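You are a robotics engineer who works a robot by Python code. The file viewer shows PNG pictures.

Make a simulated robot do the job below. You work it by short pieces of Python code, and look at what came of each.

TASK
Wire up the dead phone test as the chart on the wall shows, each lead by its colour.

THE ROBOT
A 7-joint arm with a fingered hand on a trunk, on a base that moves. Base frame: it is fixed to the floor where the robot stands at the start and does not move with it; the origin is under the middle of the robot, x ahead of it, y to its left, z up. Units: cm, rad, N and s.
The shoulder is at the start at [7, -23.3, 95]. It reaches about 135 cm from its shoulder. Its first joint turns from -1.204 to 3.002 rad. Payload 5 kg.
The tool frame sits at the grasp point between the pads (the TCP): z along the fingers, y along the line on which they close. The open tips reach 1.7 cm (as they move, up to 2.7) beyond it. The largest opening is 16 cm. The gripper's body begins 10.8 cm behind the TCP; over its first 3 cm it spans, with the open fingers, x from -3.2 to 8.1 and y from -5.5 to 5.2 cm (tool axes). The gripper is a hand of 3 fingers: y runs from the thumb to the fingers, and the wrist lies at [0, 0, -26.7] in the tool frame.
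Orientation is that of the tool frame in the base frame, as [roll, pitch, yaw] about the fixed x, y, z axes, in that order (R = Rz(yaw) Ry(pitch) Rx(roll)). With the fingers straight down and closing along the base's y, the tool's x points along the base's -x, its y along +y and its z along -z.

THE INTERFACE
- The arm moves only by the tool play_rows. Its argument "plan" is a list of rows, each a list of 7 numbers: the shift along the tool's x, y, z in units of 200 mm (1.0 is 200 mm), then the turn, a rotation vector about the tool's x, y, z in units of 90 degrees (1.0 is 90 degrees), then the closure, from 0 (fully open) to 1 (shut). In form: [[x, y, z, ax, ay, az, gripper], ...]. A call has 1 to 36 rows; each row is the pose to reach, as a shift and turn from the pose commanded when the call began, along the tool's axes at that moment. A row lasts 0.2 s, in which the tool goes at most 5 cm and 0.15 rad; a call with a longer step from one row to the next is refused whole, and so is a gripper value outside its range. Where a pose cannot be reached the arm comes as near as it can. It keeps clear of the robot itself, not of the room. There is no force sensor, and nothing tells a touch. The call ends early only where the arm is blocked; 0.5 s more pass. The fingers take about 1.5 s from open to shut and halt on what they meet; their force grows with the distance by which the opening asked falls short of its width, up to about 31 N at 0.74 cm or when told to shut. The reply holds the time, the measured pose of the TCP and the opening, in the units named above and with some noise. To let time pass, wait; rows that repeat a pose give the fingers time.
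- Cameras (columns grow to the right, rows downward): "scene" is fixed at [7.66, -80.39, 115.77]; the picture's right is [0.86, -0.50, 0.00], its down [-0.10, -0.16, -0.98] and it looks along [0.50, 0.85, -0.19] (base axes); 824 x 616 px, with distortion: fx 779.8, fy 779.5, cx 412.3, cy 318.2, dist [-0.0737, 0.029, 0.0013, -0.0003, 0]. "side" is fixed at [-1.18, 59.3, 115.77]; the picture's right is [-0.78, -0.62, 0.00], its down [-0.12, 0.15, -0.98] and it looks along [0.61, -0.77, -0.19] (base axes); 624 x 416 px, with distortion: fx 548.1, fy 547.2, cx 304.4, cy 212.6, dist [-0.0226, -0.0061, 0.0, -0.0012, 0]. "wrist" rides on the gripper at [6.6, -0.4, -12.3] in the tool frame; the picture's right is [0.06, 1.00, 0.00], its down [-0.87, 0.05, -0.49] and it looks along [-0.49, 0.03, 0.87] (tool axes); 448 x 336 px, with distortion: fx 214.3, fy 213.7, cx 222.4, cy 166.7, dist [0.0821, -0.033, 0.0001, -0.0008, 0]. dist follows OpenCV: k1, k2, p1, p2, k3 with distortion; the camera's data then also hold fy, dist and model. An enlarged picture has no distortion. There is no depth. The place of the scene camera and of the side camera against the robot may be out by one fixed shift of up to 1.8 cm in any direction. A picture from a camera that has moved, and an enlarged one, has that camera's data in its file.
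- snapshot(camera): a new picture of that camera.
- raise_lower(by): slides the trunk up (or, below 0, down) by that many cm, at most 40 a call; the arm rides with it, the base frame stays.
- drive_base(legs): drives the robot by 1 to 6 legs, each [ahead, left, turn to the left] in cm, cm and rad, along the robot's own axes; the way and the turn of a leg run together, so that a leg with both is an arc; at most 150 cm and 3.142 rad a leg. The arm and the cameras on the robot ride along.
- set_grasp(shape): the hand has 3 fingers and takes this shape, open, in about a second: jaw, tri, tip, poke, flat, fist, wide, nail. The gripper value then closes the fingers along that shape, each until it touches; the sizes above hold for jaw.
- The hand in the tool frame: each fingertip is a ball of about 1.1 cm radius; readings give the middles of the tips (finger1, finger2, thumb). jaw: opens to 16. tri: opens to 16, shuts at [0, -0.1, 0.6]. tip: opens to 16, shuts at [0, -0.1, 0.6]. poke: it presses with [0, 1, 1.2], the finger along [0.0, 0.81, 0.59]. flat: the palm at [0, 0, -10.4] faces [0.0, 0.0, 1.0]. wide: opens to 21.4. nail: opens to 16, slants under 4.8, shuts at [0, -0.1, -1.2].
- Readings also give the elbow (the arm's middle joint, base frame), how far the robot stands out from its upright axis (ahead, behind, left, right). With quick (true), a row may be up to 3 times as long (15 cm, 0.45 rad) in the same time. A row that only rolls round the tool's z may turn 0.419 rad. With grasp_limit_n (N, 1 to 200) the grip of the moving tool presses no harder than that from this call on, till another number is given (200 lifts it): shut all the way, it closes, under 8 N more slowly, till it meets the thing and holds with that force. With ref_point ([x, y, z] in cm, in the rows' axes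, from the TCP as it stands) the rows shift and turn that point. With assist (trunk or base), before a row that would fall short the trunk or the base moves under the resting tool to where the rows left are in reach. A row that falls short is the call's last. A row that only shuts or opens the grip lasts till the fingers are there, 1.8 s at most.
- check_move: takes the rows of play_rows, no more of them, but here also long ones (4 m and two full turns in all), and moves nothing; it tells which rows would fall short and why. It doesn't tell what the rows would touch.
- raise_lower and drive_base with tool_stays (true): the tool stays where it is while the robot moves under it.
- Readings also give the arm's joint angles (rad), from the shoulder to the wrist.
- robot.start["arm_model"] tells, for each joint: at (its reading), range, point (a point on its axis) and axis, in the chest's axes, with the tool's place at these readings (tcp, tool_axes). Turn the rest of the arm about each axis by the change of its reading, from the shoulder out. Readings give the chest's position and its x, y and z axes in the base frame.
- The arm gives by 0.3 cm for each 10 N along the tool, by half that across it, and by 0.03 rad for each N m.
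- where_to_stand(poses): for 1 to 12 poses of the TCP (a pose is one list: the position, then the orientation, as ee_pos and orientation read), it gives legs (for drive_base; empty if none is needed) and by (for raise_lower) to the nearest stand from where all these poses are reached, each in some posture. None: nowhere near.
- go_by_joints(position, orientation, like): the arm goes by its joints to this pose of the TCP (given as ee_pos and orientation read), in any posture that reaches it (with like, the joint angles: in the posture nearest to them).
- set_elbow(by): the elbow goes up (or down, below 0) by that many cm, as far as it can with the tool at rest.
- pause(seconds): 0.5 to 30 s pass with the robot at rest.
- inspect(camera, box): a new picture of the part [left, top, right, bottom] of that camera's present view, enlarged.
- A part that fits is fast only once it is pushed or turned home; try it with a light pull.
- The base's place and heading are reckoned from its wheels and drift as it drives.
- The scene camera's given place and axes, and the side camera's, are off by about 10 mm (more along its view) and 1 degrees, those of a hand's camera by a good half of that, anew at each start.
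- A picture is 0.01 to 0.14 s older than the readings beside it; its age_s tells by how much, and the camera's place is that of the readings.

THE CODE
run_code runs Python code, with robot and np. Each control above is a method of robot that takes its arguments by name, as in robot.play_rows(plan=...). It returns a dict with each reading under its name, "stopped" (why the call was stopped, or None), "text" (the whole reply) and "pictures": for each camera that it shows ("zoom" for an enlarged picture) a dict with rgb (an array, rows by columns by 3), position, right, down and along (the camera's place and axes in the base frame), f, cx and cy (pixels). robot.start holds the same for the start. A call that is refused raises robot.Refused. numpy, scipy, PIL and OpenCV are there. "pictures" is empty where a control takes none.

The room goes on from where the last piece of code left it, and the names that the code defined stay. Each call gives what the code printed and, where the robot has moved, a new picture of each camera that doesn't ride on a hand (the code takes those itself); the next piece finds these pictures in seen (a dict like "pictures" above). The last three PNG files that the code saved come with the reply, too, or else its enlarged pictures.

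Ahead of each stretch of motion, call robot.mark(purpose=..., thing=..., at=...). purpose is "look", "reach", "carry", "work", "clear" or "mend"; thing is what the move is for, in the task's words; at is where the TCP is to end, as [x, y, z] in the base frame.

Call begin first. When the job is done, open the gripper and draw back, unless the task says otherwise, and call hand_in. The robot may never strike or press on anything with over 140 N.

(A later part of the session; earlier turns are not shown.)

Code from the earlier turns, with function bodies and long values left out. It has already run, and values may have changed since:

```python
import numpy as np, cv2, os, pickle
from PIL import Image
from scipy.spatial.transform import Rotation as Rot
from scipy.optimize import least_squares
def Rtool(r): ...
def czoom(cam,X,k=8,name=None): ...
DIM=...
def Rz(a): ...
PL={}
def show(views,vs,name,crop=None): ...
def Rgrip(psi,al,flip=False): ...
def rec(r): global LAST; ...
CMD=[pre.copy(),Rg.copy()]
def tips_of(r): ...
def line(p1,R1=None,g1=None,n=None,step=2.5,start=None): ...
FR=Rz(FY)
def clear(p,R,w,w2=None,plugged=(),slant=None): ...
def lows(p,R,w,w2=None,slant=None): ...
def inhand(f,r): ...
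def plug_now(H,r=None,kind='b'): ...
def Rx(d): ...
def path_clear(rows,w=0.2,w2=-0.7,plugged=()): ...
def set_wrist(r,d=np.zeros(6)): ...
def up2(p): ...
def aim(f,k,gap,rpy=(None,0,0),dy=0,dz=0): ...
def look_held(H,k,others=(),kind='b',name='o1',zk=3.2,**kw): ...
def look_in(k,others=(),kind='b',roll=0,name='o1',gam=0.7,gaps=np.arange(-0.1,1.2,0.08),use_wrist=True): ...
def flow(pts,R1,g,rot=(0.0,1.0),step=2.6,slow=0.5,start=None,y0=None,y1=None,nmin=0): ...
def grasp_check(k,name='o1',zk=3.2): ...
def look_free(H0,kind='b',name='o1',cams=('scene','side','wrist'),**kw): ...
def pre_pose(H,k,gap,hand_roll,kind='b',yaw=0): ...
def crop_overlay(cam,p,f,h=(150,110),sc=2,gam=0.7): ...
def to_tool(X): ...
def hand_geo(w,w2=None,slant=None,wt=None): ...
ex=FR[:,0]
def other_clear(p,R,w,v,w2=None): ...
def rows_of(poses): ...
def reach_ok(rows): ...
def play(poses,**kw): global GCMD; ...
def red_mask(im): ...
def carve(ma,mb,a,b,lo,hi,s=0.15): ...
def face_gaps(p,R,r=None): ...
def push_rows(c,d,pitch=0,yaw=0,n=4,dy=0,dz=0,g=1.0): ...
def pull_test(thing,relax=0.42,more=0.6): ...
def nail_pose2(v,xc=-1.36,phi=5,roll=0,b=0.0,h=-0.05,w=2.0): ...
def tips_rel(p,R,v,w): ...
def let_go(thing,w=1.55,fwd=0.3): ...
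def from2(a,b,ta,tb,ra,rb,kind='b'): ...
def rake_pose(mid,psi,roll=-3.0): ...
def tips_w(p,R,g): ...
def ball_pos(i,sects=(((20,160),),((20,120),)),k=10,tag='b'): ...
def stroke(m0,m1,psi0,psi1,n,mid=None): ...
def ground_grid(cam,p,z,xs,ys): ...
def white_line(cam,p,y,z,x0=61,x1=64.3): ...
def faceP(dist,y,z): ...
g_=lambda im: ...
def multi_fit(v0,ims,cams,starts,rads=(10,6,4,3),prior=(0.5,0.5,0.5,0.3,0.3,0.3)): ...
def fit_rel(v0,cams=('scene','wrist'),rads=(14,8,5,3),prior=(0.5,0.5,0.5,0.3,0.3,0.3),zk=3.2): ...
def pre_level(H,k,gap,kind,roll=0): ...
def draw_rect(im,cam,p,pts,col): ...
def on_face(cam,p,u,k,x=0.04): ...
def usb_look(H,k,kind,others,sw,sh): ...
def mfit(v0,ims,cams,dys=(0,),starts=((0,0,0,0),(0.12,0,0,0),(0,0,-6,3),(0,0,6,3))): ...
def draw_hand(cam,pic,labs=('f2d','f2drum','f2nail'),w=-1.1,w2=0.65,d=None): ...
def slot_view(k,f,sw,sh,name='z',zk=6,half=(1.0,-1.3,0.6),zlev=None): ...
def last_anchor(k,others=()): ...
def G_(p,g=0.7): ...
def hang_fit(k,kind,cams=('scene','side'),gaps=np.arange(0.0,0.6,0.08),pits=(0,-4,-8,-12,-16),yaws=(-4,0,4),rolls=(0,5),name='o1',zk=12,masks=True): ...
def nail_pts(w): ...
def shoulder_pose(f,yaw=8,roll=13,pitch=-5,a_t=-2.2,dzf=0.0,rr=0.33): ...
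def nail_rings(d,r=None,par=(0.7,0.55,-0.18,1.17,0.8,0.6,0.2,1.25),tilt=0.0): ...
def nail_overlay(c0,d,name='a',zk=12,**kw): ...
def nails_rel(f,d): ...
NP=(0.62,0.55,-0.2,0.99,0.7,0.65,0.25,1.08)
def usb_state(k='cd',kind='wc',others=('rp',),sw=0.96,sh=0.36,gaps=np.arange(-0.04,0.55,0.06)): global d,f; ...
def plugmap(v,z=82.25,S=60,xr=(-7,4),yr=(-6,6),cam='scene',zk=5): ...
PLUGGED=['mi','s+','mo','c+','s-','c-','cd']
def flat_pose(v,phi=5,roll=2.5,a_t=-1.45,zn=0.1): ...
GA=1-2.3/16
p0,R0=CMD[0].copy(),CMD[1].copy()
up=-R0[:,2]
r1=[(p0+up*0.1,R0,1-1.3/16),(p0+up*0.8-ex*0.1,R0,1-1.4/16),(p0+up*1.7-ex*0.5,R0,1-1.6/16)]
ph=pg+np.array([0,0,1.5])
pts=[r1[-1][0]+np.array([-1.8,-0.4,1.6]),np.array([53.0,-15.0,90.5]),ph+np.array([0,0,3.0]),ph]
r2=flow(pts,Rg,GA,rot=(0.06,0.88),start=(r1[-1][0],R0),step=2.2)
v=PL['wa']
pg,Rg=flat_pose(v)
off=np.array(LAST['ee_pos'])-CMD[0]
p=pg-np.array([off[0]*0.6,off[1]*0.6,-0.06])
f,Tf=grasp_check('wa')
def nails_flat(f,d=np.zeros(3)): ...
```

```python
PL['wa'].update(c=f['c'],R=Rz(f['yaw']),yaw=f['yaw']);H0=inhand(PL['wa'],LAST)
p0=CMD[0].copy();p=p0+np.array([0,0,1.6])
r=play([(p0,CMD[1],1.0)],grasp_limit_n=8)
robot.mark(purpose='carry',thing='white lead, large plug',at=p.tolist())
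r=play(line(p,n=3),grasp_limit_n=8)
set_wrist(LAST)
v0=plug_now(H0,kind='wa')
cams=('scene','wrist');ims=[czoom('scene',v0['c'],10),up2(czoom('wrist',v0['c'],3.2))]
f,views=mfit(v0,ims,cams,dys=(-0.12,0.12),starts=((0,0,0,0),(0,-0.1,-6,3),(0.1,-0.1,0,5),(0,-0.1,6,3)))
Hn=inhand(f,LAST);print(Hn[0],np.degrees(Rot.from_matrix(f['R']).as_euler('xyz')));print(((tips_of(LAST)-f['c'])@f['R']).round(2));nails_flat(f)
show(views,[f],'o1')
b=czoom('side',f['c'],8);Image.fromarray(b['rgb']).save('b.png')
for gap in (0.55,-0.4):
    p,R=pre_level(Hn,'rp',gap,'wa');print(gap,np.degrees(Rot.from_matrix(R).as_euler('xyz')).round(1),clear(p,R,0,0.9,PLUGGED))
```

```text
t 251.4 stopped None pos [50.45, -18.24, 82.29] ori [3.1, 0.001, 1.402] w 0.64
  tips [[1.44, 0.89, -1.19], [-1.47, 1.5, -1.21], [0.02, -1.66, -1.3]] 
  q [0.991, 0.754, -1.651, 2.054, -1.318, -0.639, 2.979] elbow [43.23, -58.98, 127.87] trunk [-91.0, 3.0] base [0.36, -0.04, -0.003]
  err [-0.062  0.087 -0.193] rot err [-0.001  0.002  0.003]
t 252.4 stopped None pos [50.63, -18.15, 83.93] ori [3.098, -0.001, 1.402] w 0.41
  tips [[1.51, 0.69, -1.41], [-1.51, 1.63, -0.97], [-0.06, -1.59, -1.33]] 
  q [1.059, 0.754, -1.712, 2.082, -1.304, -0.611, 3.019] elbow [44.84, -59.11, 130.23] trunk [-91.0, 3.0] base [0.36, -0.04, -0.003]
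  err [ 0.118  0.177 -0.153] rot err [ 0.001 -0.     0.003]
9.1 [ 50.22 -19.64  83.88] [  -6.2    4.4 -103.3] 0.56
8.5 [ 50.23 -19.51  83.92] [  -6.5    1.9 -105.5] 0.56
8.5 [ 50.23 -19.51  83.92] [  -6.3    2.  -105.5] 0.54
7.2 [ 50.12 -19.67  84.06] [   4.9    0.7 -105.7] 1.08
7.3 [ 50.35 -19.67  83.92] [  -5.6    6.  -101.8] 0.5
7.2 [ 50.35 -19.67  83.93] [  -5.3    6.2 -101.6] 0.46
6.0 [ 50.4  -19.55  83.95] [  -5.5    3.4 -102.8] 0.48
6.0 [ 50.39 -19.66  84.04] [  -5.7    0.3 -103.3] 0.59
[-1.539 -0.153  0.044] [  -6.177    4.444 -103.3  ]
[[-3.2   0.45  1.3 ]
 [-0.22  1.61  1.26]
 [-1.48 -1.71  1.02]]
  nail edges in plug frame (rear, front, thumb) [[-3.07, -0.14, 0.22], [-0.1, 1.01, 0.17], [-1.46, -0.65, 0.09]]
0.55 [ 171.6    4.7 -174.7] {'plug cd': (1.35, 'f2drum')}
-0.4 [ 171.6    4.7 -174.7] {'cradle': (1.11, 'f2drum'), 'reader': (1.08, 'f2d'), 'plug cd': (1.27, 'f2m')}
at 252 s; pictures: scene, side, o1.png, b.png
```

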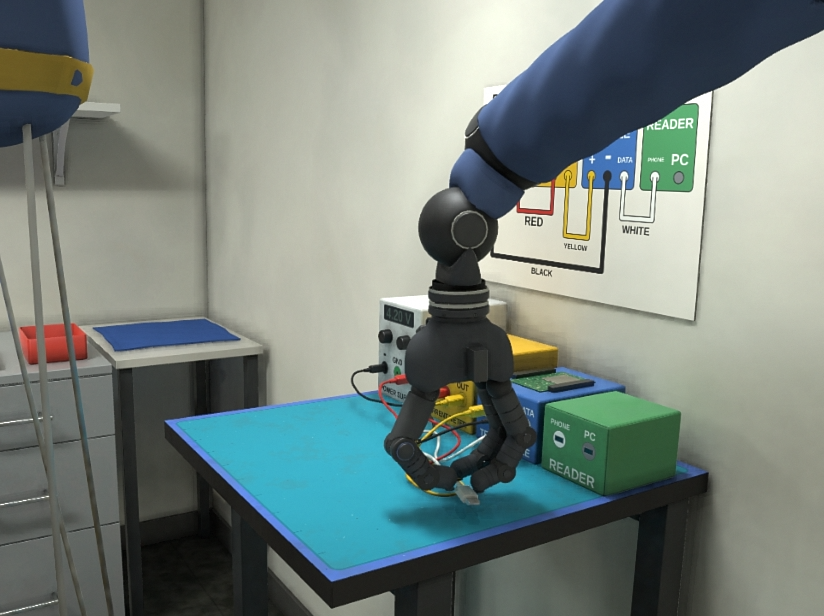

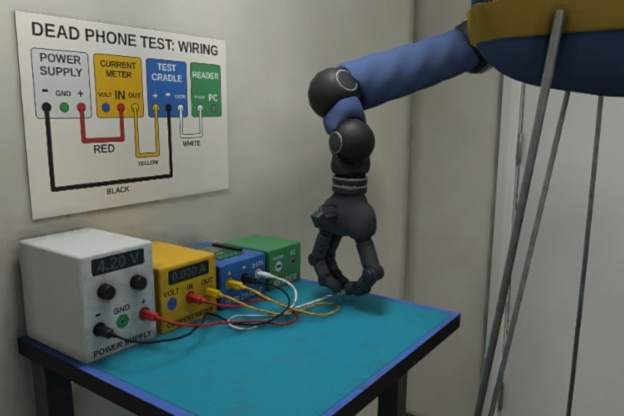

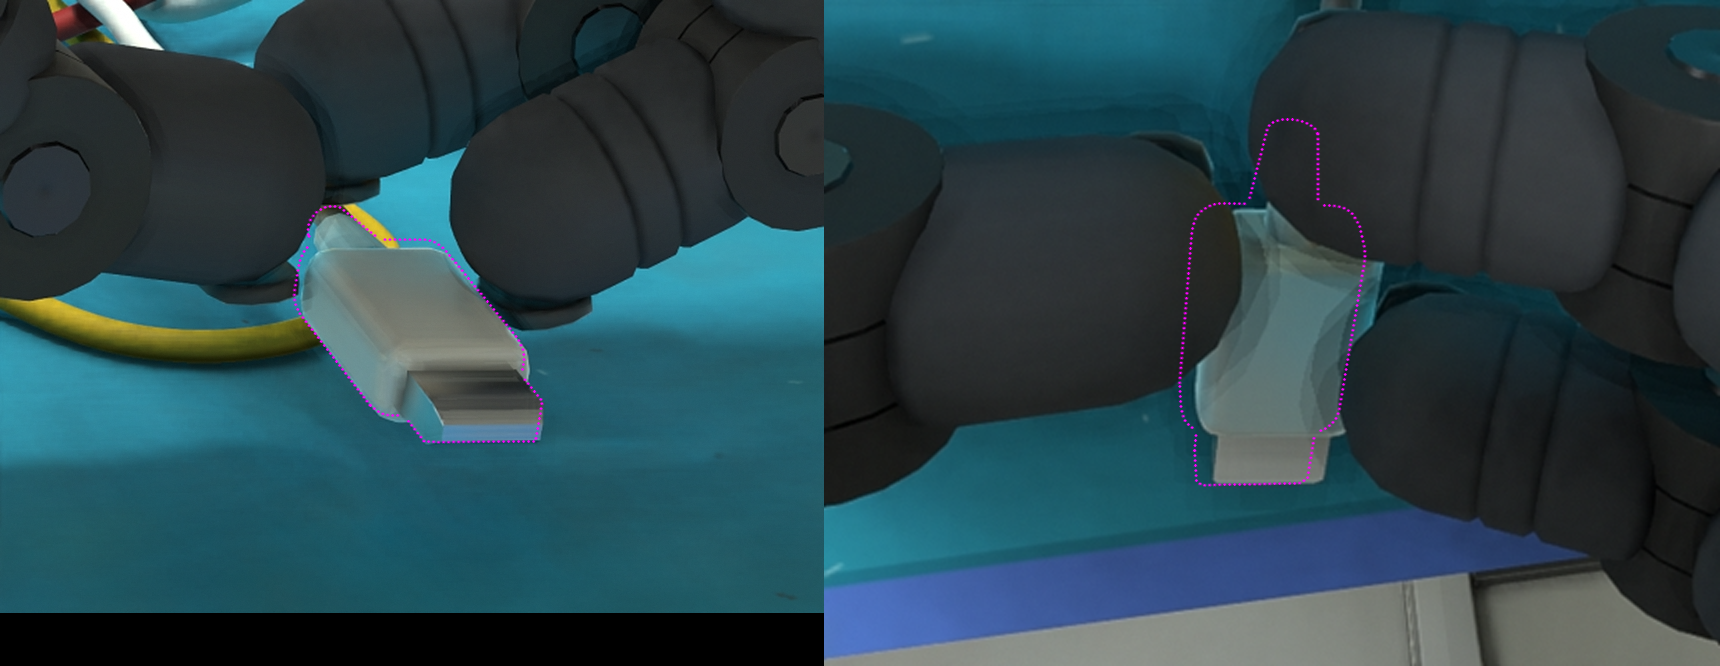

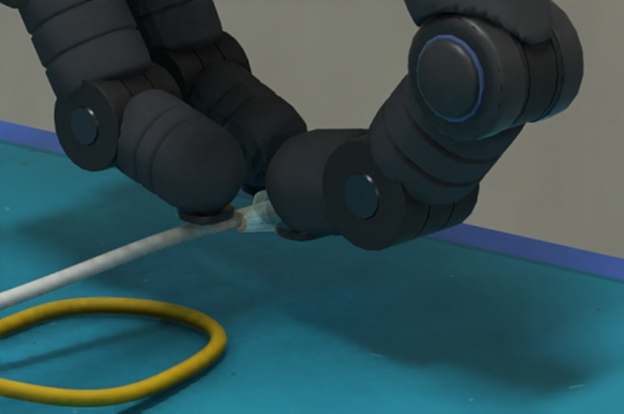

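```python
res=[]
for dx in (-0.12,-0.2,-0.28):
    d=np.array([dx,-0.08,-0.03]);set_wrist(LAST,np.r_[d,0,0,0])
    v1=dict(c=np.array([50.23,-19.64,83.86]),R=Rot.from_euler('xyz',np.radians([-6,3,-104])).as_matrix(),kind='wa')
    f,views=multi_fit(v1,ims,cams,[(0,0,0,0),(0.1,-0.05,0,2)]);res.append((f['score'],d,f,views))
res.sort(key=lambda t:-t[0]);_,d,f,views=res[0];print(d)
Hn=inhand(f,LAST);Hn=(Hn[0]-Rtool(LAST).T@d,Hn[1]);print(Hn[0],np.degrees(Rot.from_matrix(f['R']).as_euler('xyz')));print(((tips_of(LAST)+d-f['c'])@f['R']).round(2));nails_flat(f,d)
show(views,[f],'o1')
```

```text
12.2 [ 50.26 -19.69  83.83] [  -5.2    2.6 -104. ] 0.71
12.2 [ 50.26 -19.69  83.83] [  -5.3    2.6 -103.9] 0.75
12.0 [ 50.23 -19.7   83.85] [  -6.5    3.2 -104.1] 0.66
12.0 [ 50.23 -19.7   83.85] [  -6.5    3.2 -104.1] 0.59
10.7 [ 50.22 -19.71  83.86] [  -6.6    3.2 -104.4] 0.55
10.7 [ 50.22 -19.71  83.86] [  -6.5    3.2 -104.4] 0.47
[-0.12 -0.08 -0.03]
[-1.481 -0.007  0.071] [  -5.166    2.61  -104.018]
[[-3.09  0.28  1.4 ]
 [-0.14  1.48  1.24]
 [-1.35 -1.85  1.11]]
  nail edges in plug frame (rear, front, thumb) [[-3.0, -0.33, 0.33], [-0.04, 0.87, 0.17], [-1.38, -0.82, 0.16]]
at 252 s; pictures: o1.png
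```

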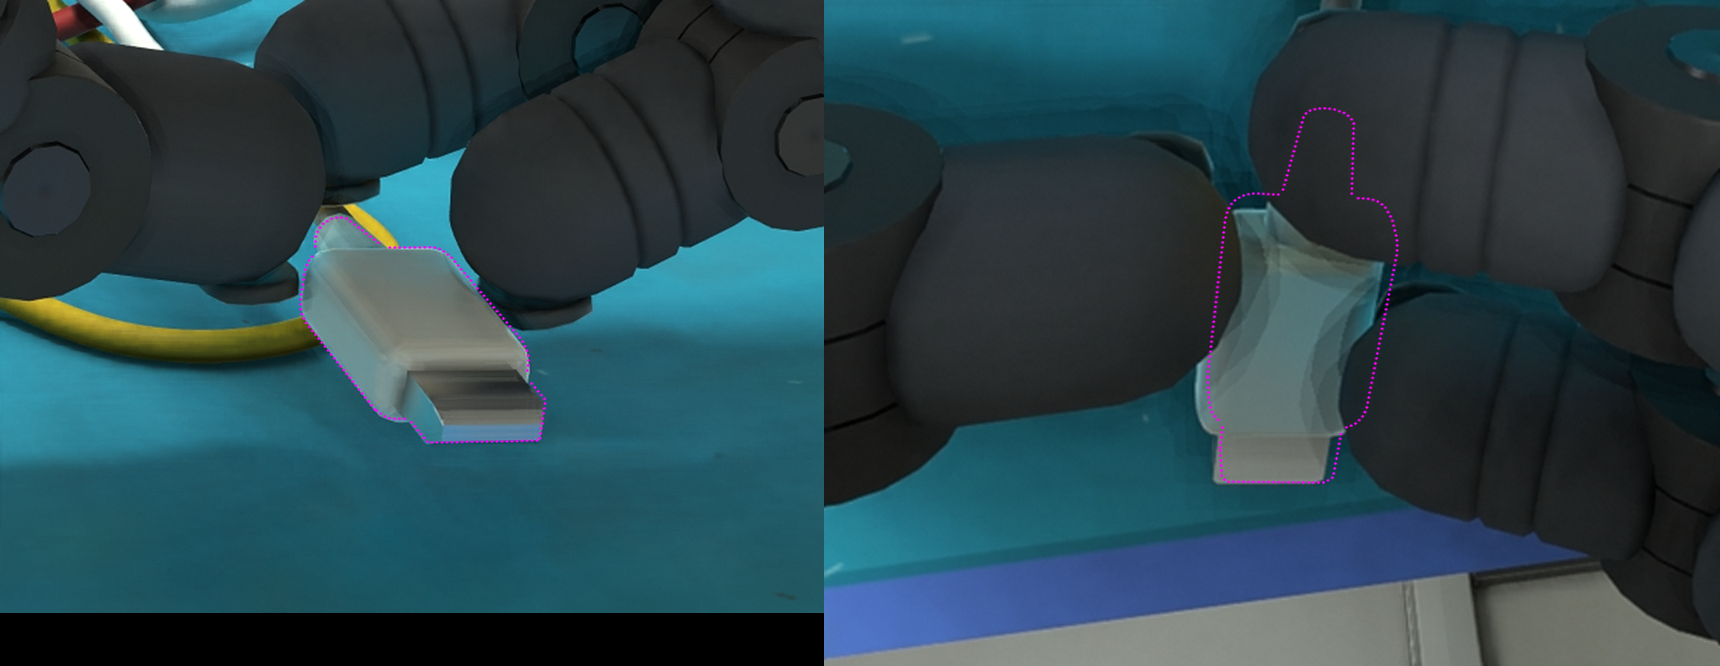

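```python
H=(np.array([-1.55,-0.02,0.05]),Hn[1])
p1,R1=pre_level(H,'rp',0.7,'wa',roll=-2);print(p1,np.degrees(Rot.from_matrix(R1).as_euler('xyz')))
pts=[CMD[0]+np.array([0.4,0.2,1.6]),np.array([53.5,-17.6,86.6]),p1-ex*2.5+np.array([0,0,0.15]),p1]
rows=flow(pts,R1,1.0,rot=(0.04,0.88),step=1.6)
pc=path_clear(rows,-0.8,1.0,PLUGGED);ok=reach_ok(rows);print(len(rows),pc,ok)
assert ok and all(v_[0]>0.4 for v_ in pc[0].values())
robot.mark(purpose='carry',thing='white lead, large plug',at=p1.tolist())
r=play(rows,grasp_limit_n=9)
f=usb_look(H,'rp','wa',['rc'],1.33,0.55)
im=slot_view('rp',f,1.33,0.55,half=(1.2,-2.0,0.7),zk=5)
```

```text
[ 60.264 -17.307  86.486] [ 174.54     2.781 -173.686]
19 ({'plug cd': (1.12, 'f2drum')}, np.float64(0.8044672620581814), np.float64(0.1393818204834458)) True
t 256.6 stopped None pos [60.32, -17.2, 86.36] ori [3.047, 0.047, -3.032] w 0.31
  tips [[1.52, 0.63, -1.36], [-1.51, 1.63, -0.97], [0.04, -1.61, -1.19]] 
  q [1.215, 0.759, -1.775, 1.951, -1.124, -0.401, 0.995] elbow [47.39, -59.4, 136.02] trunk [-91.0, 3.0] base [0.36, -0.04, -0.003]
  err [ 0.056  0.107 -0.126] rot err [-0.001  0.001 -0.001]
  wrist anchored on 2 by [-0.042 -0.095  0.001 -0.001 -0.     0.   ] cost 1.09
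tip rel socket [-0.647  0.055 -0.235] rpy [1.446 1.85  0.742] med 0.43973971275724466 137
  moved from prediction [ 0.039  0.016 -0.036] [3.479 1.762 0.788]
[[-3.24  0.34  1.24]
 [-0.27  1.55  1.16]
 [-1.61 -1.78  1.04]]
at 257 s; pictures: scene, side, o1.png, s.png, z.png
```

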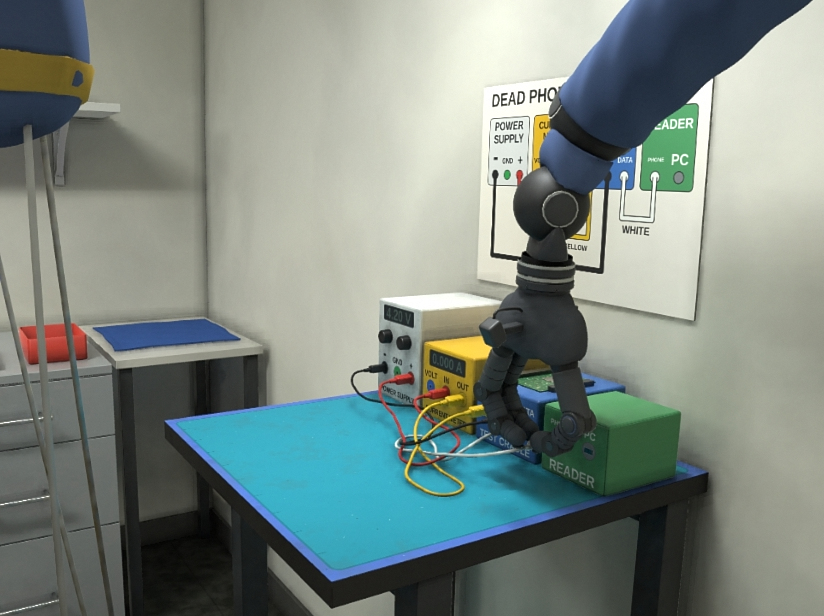

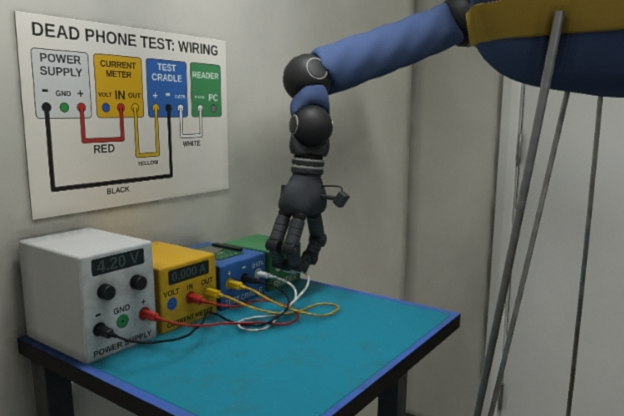

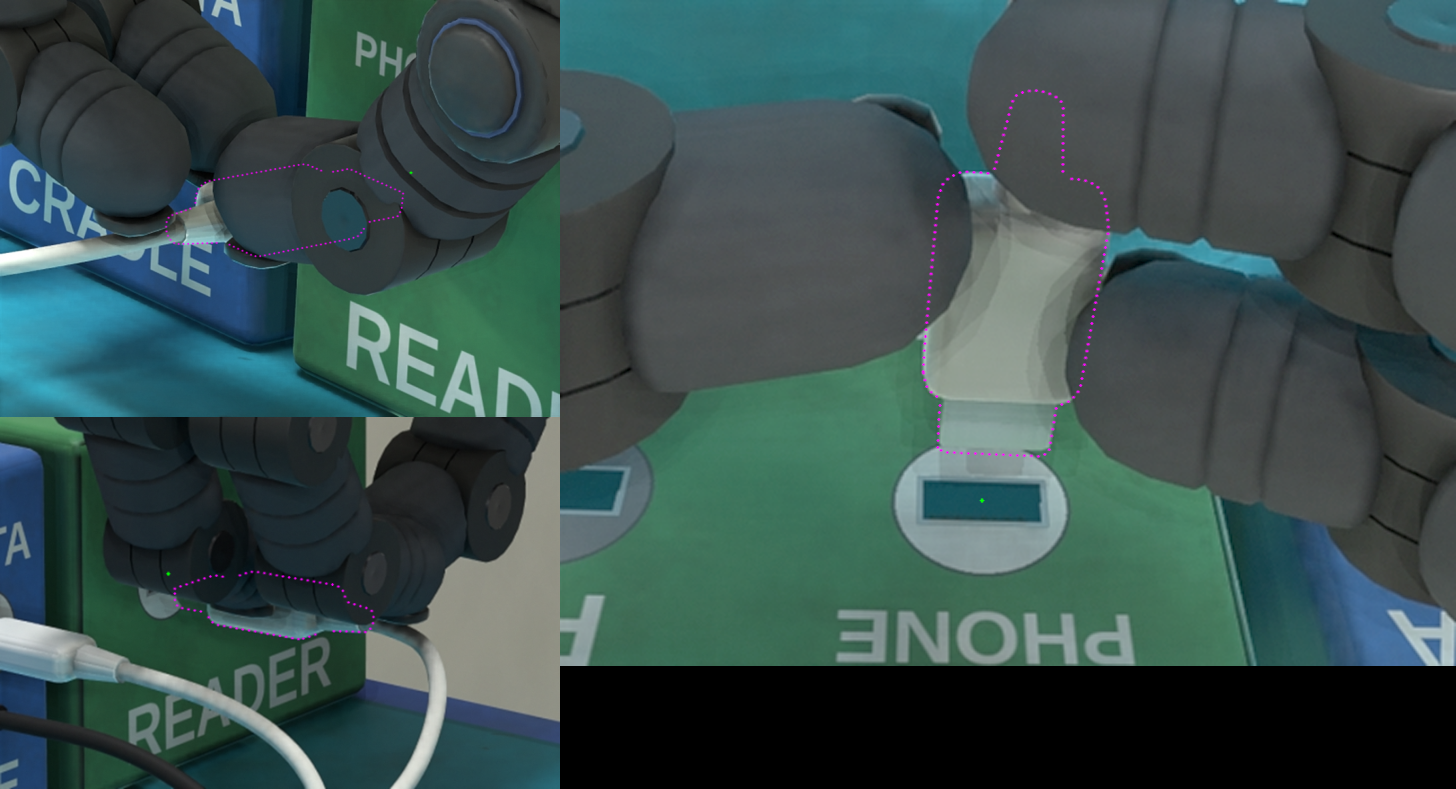

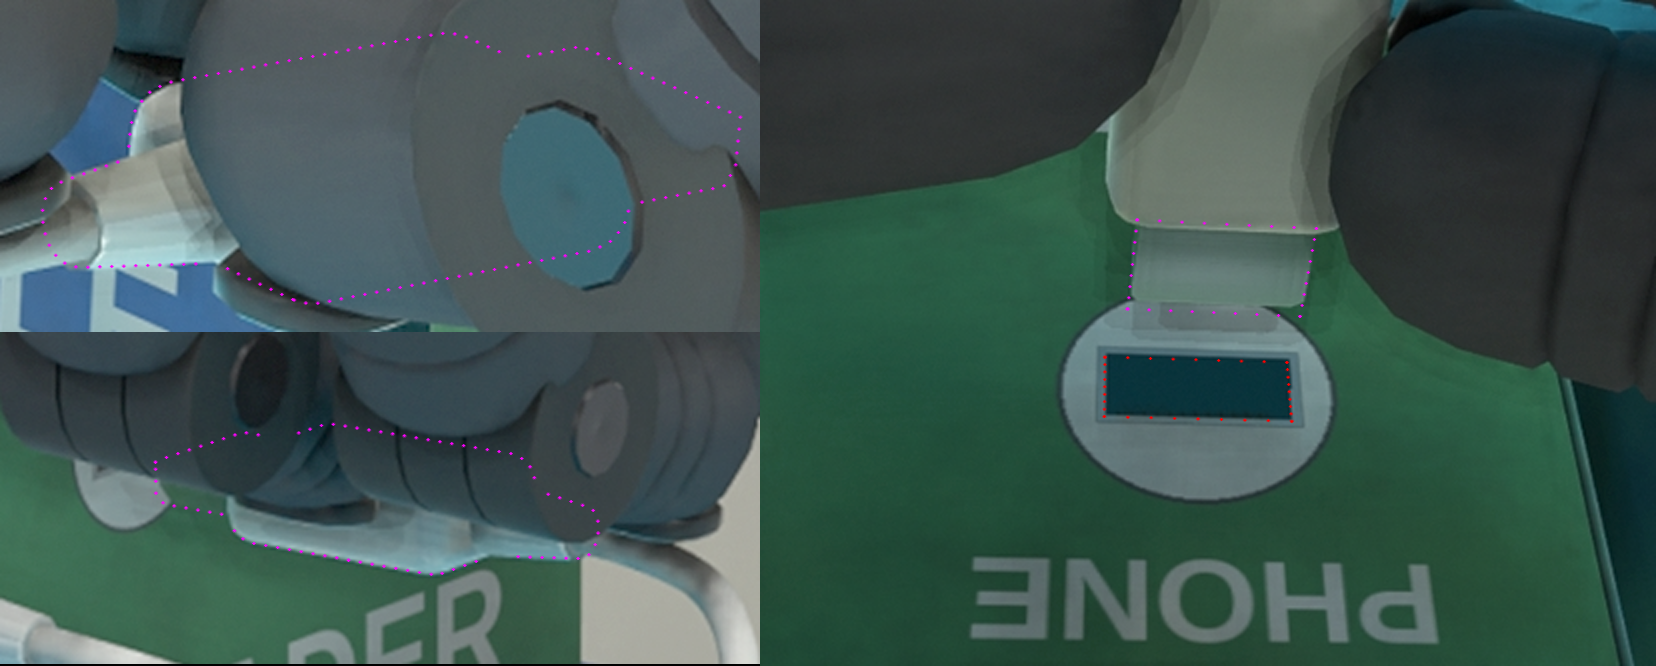

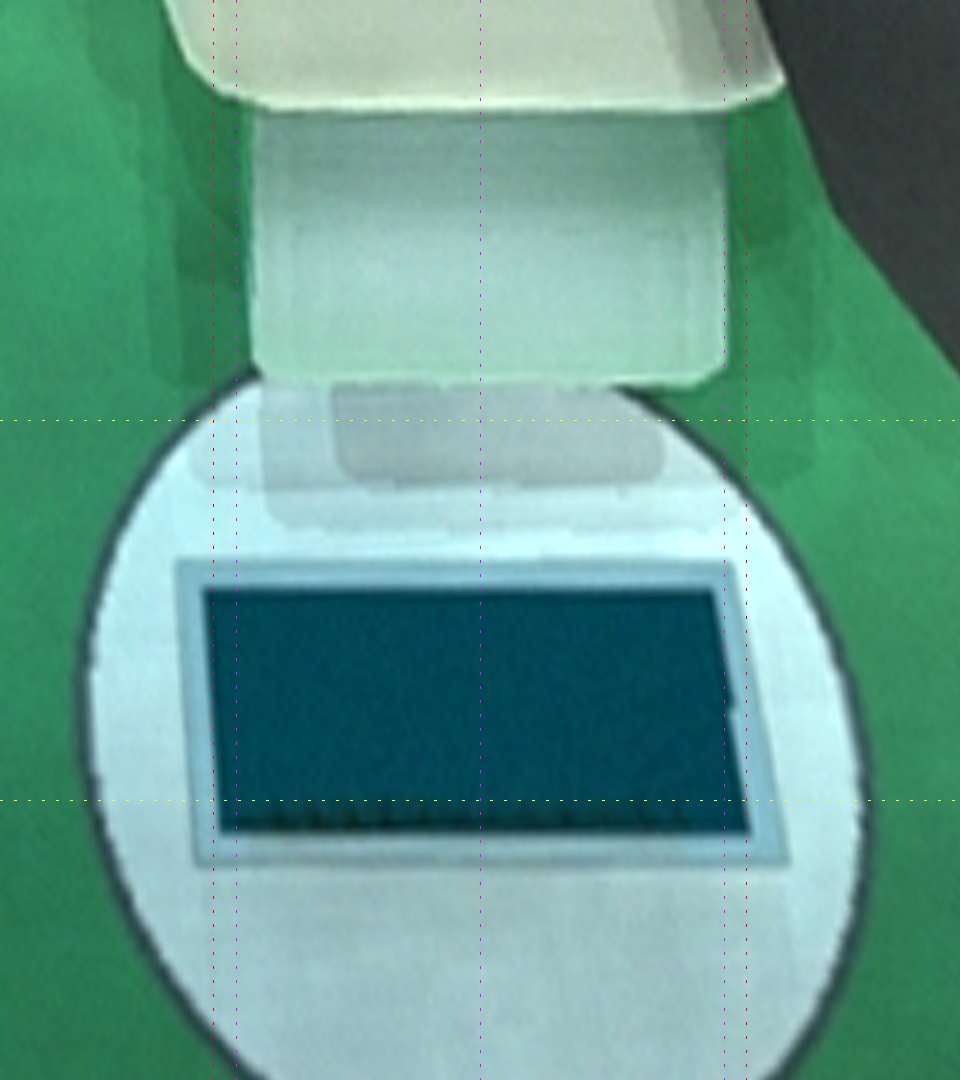

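```python
H=inhand(f,LAST);H=(H[0]-Rtool(LAST).T@look_held.d[:3],H[1]);print(H[0])
p,R=aim(f,'rp',0.12,(-0.5,0,0),dy=0.0,dz=0.03);print((p-CMD[0])@FR)
rows=line(p,R,n=3)
robot.mark(purpose='carry',thing='white lead, large plug',at=p.tolist())
r=play(rows,grasp_limit_n=9)
f=usb_look(H,'rp','wa',['rc'],1.32,0.56)
im=slot_view('rp',f,1.32,0.56,half=(1.1,-1.5,0.5),zk=6)
```

```text
[-1.588 -0.011  0.089]
[ 0.521 -0.002  0.144]
t 257.5 stopped None pos [60.84, -17.17, 86.57] ori [3.082, 0.076, -3.039] w 0.31
  tips [[1.52, 0.63, -1.36], [-1.51, 1.63, -0.97], [0.04, -1.61, -1.19]] 
  q [1.22, 0.742, -1.782, 1.962, -1.147, -0.449, 1.037] elbow [47.91, -58.59, 136.31] trunk [-91.0, 3.0] base [0.36, -0.04, -0.003]
  err [ 0.056  0.12  -0.06 ] rot err [-0.     0.003  0.003]
  wrist anchored on 1 by [-0.092 -0.019 -0.103 -0.     0.    -0.   ] cost 1.55
tip rel socket [-0.269  0.101 -0.001] rpy [-0.888  1.064  0.537] med 0.452800914969373 134
  moved from prediction [-0.097 -0.021  0.052] [-0.441  0.99   0.362]
[[-3.16  0.37  1.14]
 [-0.18  1.57  1.11]
 [-1.54 -1.76  0.95]]
at 258 s; pictures: scene, side, o1.png, s.png, z.png
```

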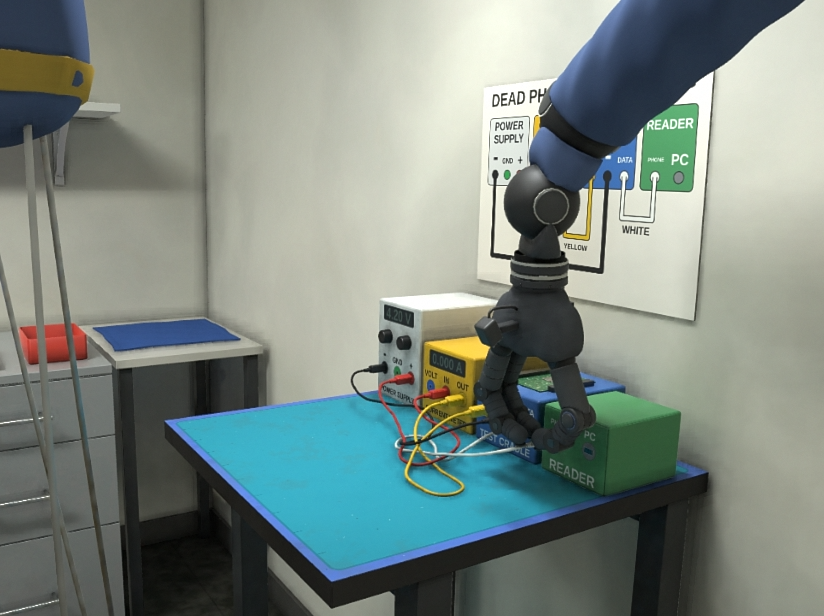

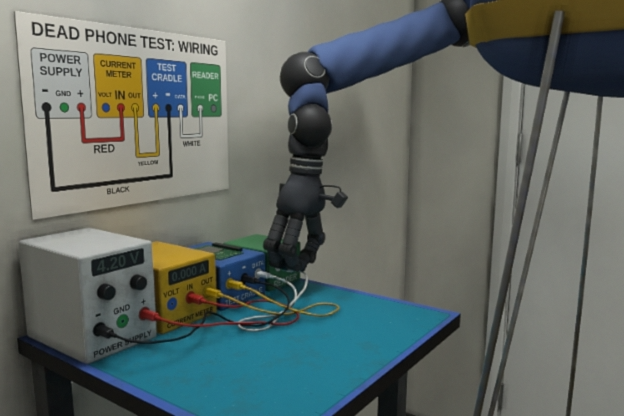

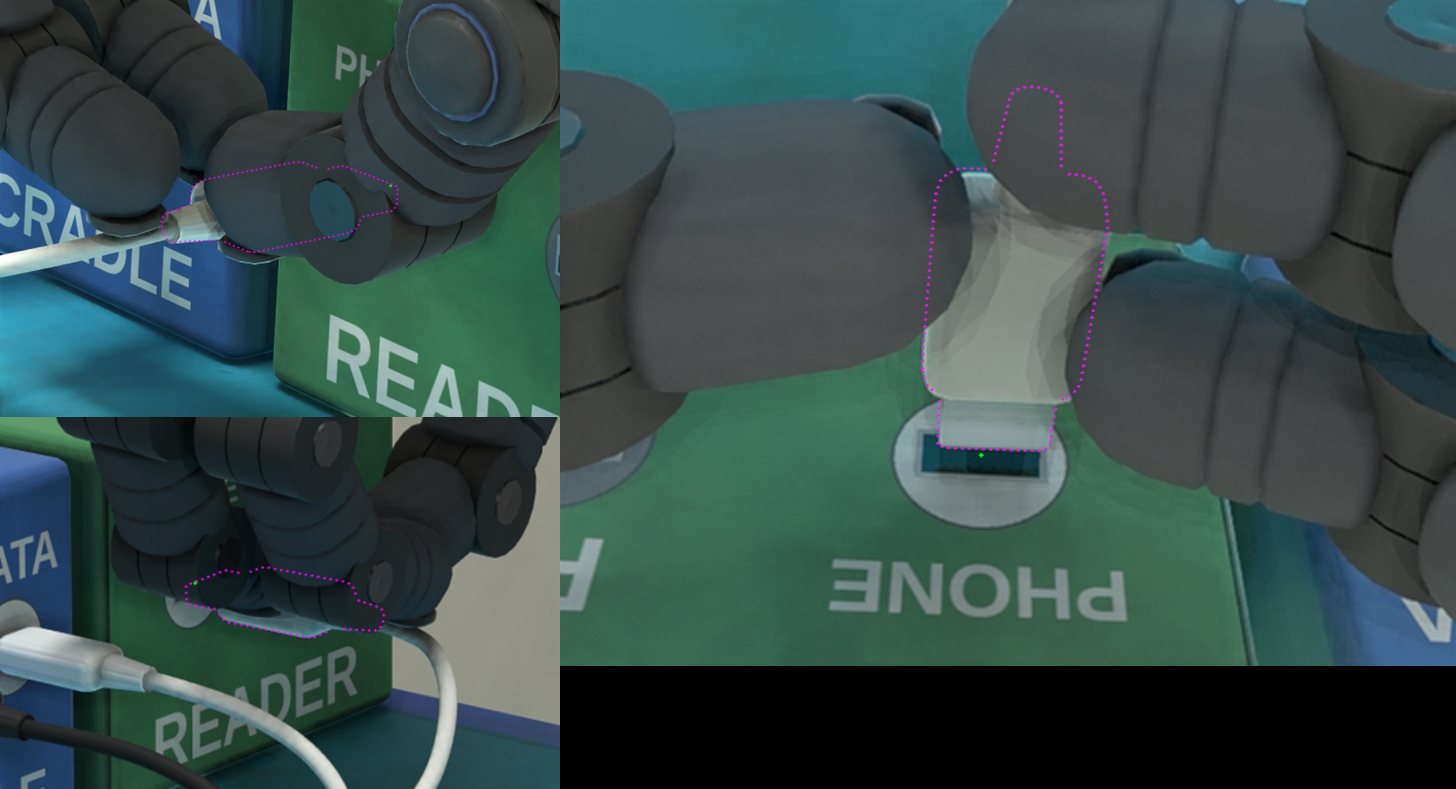

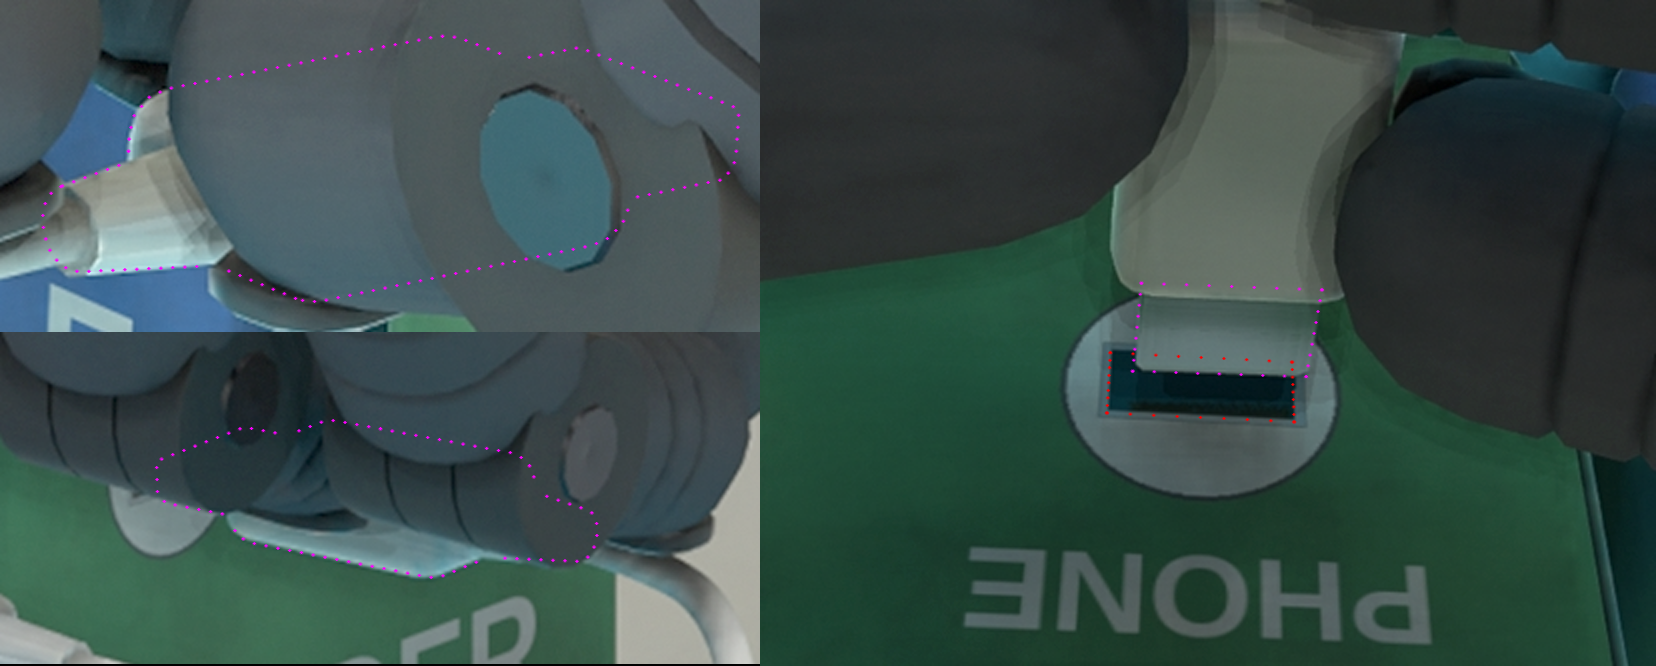

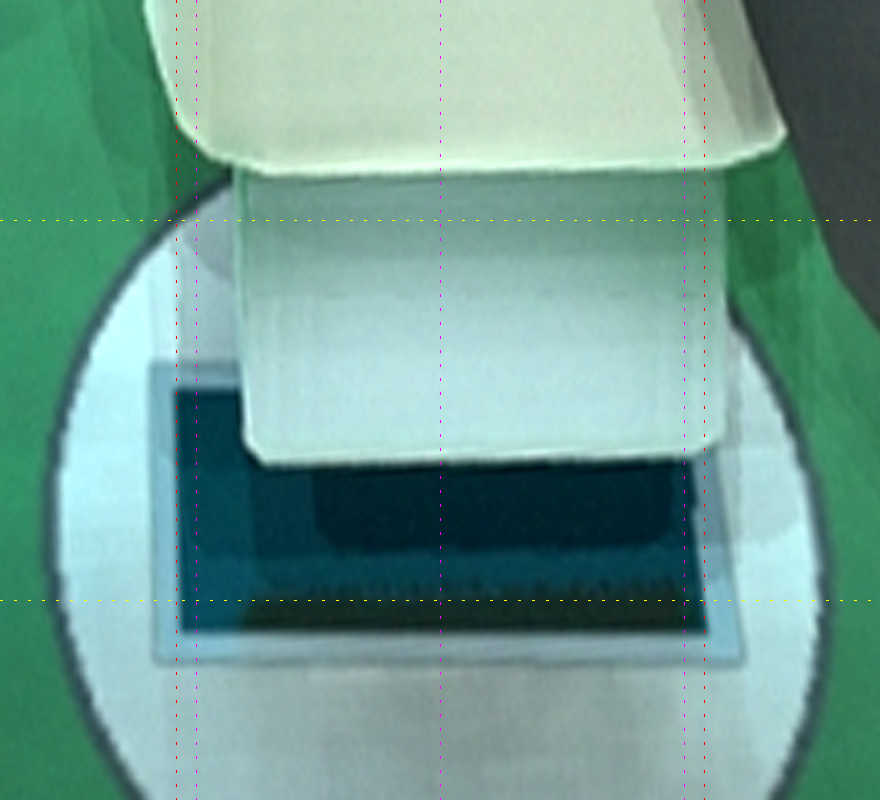

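```python
p,R=aim(f,'rp',-0.06,(-0.3,0.5,0.2),dy=-0.02,dz=0.03);dp=(p-CMD[0])@FR;print(dp)
mid=CMD[0]+FR@np.array([dp[0]*0.25,dp[1]*0.9,dp[2]*0.9])
rows=[(mid,R,1.0),((mid+p)/2,R,1.0),(p,R,1.0)]
robot.mark(purpose='work',thing='white lead, large plug into reader PHONE',at=p.tolist())
r=play(rows,grasp_limit_n=9)
f=usb_look(H,'rp','wa',['rc'],1.32,0.56)
im=slot_view('rp',f,1.32,0.56,half=(1.1,-1.5,0.5),zk=6)
```

```text
[ 0.327 -0.099 -0.007]
t 258.4 stopped None pos [60.9, -17.18, 86.52] ori [3.073, 0.087, -3.049] w 0.31
  tips [[1.52, 0.63, -1.36], [-1.51, 1.63, -0.97], [0.04, -1.61, -1.19]] 
  q [1.216, 0.752, -1.778, 1.963, -1.131, -0.456, 1.03] elbow [47.9, -58.87, 135.82] trunk [-91.0, 3.0] base [0.36, -0.04, -0.003]
  err [-0.214  0.197 -0.103] rot err [-0.001  0.002 -0.001]
  wrist anchored on 1 by [ 0.039 -0.148  0.02   0.    -0.    -0.   ] cost 1.89
tip rel socket [ 0.002 -0.073  0.04 ] rpy [ 0.1    0.611 -0.191] med 0.4932018785469836 149
  moved from prediction [-0.012 -0.006 -0.015] [-0.002  1.139  0.154]
[[-3.25  0.36  1.19]
 [-0.27  1.56  1.17]
 [-1.62 -1.77  1.02]]
at 259 s; pictures: scene, side, o1.png, s.png, z.png
```

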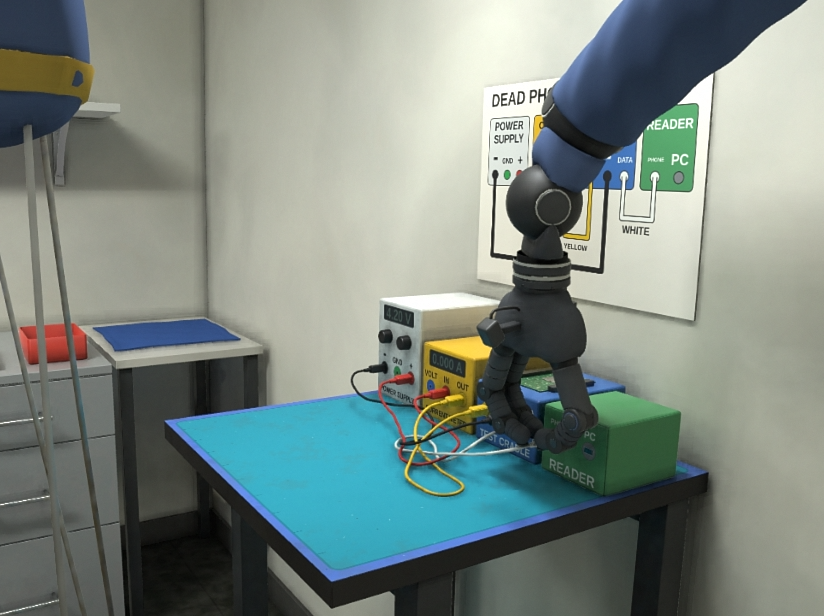

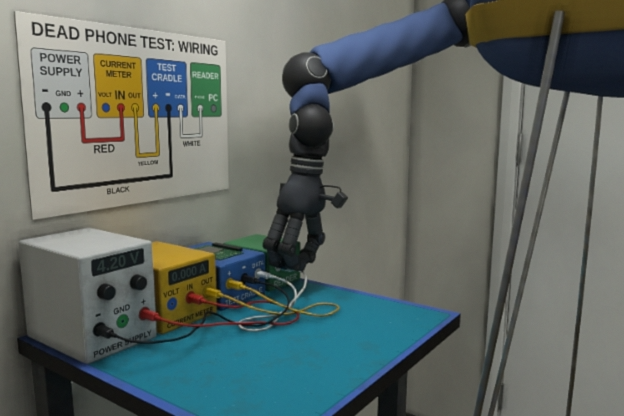

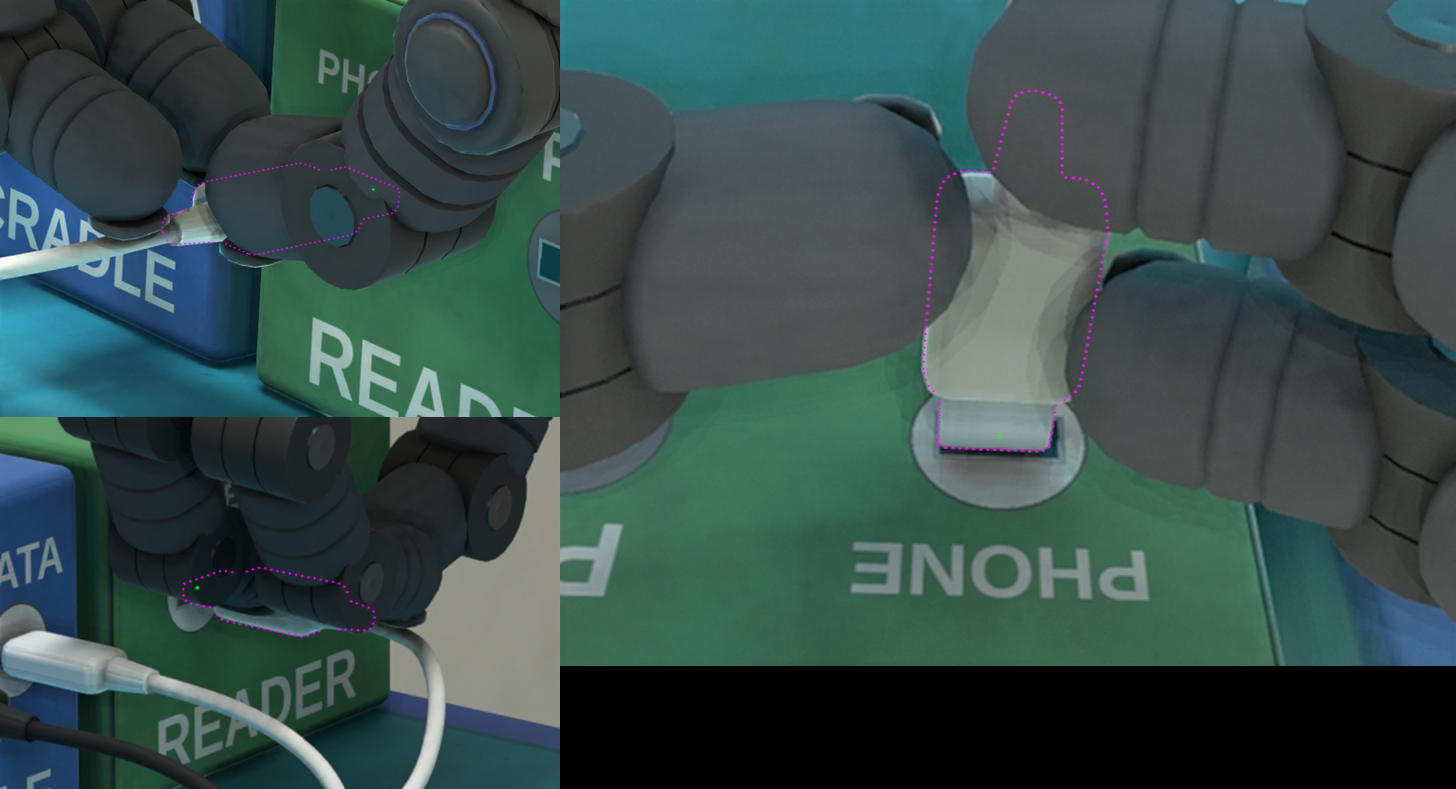

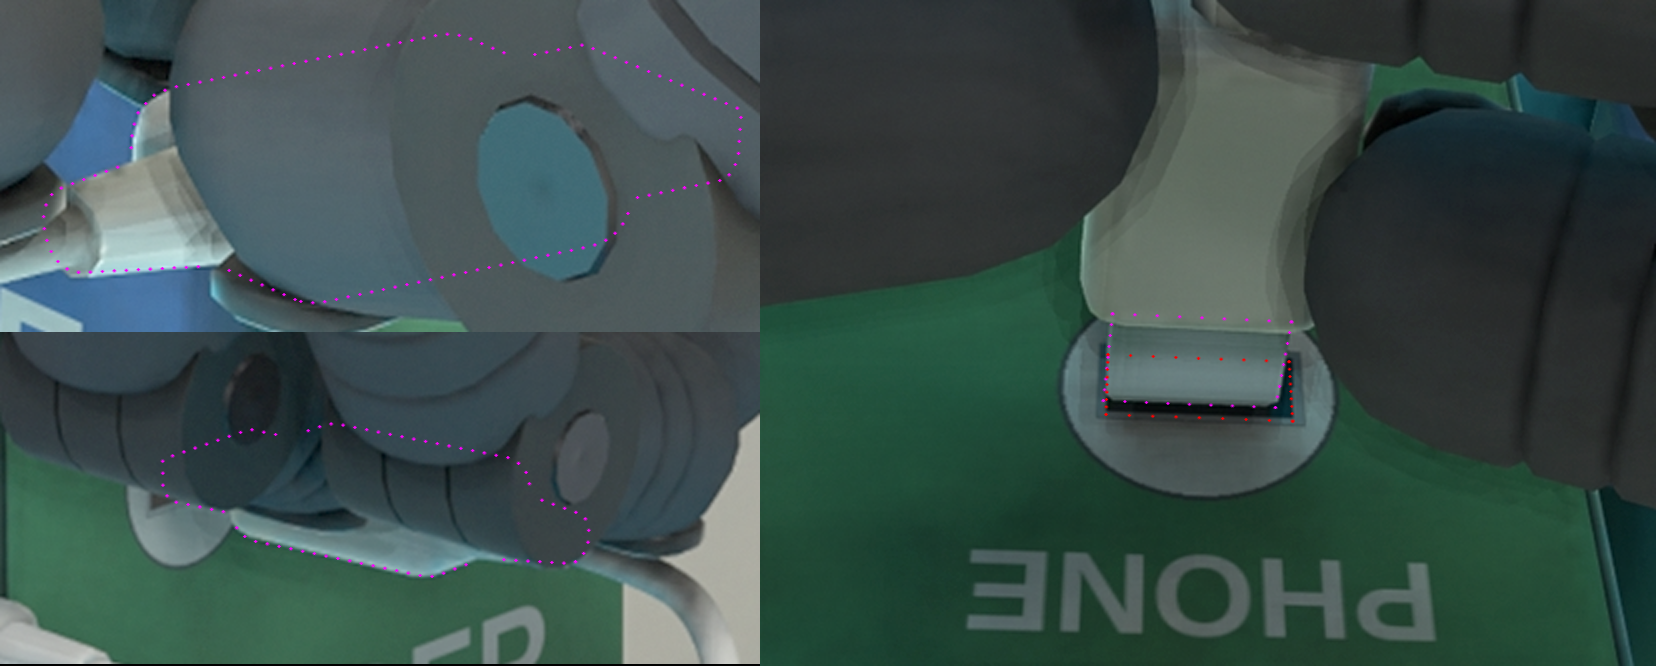

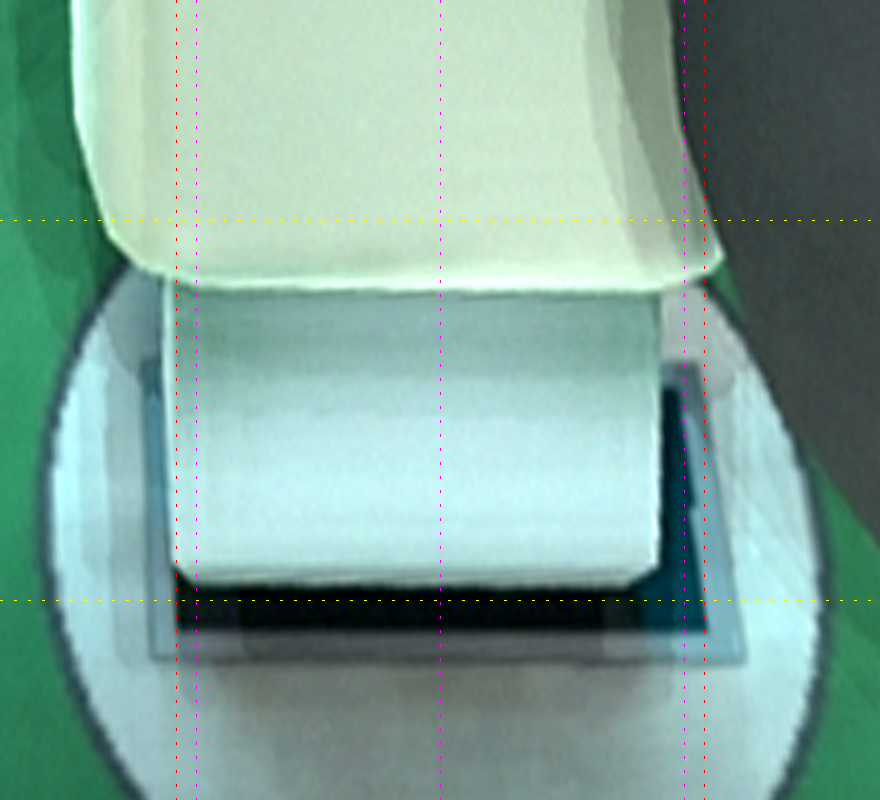

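```python
H=inhand(f,LAST);H=(H[0]-Rtool(LAST).T@look_held.d[:3],H[1]);print(H[0])
rows=[(CMD[0]+FR@np.array([x,0.05,-0.01]),CMD[1],1.0) for x in (0.08,0.22,0.38,0.52)]
robot.mark(purpose='work',thing='white lead, large plug into reader PHONE',at=rows[-1][0].tolist())
r=play(rows,grasp_limit_n=15)
def usb_state(k='rp',kind='wa',others=('rc',),sw=1.32,sh=0.56,gaps=np.arange(0.3,0.95,0.05),pits=(3,0,-3,-7)):
    global d,f
    set_wrist(LAST);d=last_anchor(k,others)[:3]
    f=hang_fit(k,kind,cams=('scene','side','wrist'),gaps=gaps,pits=pits,yaws=(-3,0,3),rolls=(0,3))
    nails_rel(f,d);print(clear(np.array(LAST['ee_pos'])+d,Rtool(LAST),-0.6,0.9,PLUGGED));slot_view(k,f,sw,sh,half=(1.1,-1.5,0.5))
usb_state()
```

```text
[-1.575 -0.016  0.103]
t 259.7 stopped None pos [61.78, -17.1, 86.81] ori [3.071, 0.085, -3.05] w 0.02
  tips [[1.49, 0.21, -1.48], [-1.46, 1.72, -0.82], [0.03, -1.49, -1.35]] 
  q [1.22, 0.747, -1.773, 1.95, -1.134, -0.445, 1.023] elbow [47.9, -58.87, 136.51] trunk [-91.0, 3.0] base [0.36, -0.04, -0.003]
  err [0.148 0.208 0.197] rot err [ 0.001  0.004 -0.002]
  wrist anchored on 1 by [-0.118 -0.149 -0.14  -0.     0.    -0.   ] cost 4.4
  best starts [(7.79, 0.55, 3.0, -3.0, 0.0), (7.65, 0.5, 3.0, -3.0, 0.0), (7.48, 0.6, 3.0, -3.0, 0.0), (7.25, 0.45, 3.0, -3.0, 0.0)]
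  gap 0.53 axis meets face at [ 0.   -0.15  0.01] centre [-1.818  0.056  0.103] rpy [-8.73   2.911 -6.514] 0.58
  nail edges in plug frame (rear, front, thumb) [[-2.68, -1.11, 0.25], [0.02, 0.92, 0.08], [-1.21, -0.9, 0.22]] balls [[-2.93, -0.46, 1.27], [-0.23, 1.57, 1.11], [-1.19, -1.87, 1.23]]
{'cradle': (0.8, 'f2drum'), 'reader': (0.79, 'f2d'), 'plug cd': (1.21, 'f2m')}
at 261 s; pictures: scene, side, o1.png, o1w.png, z.png
```

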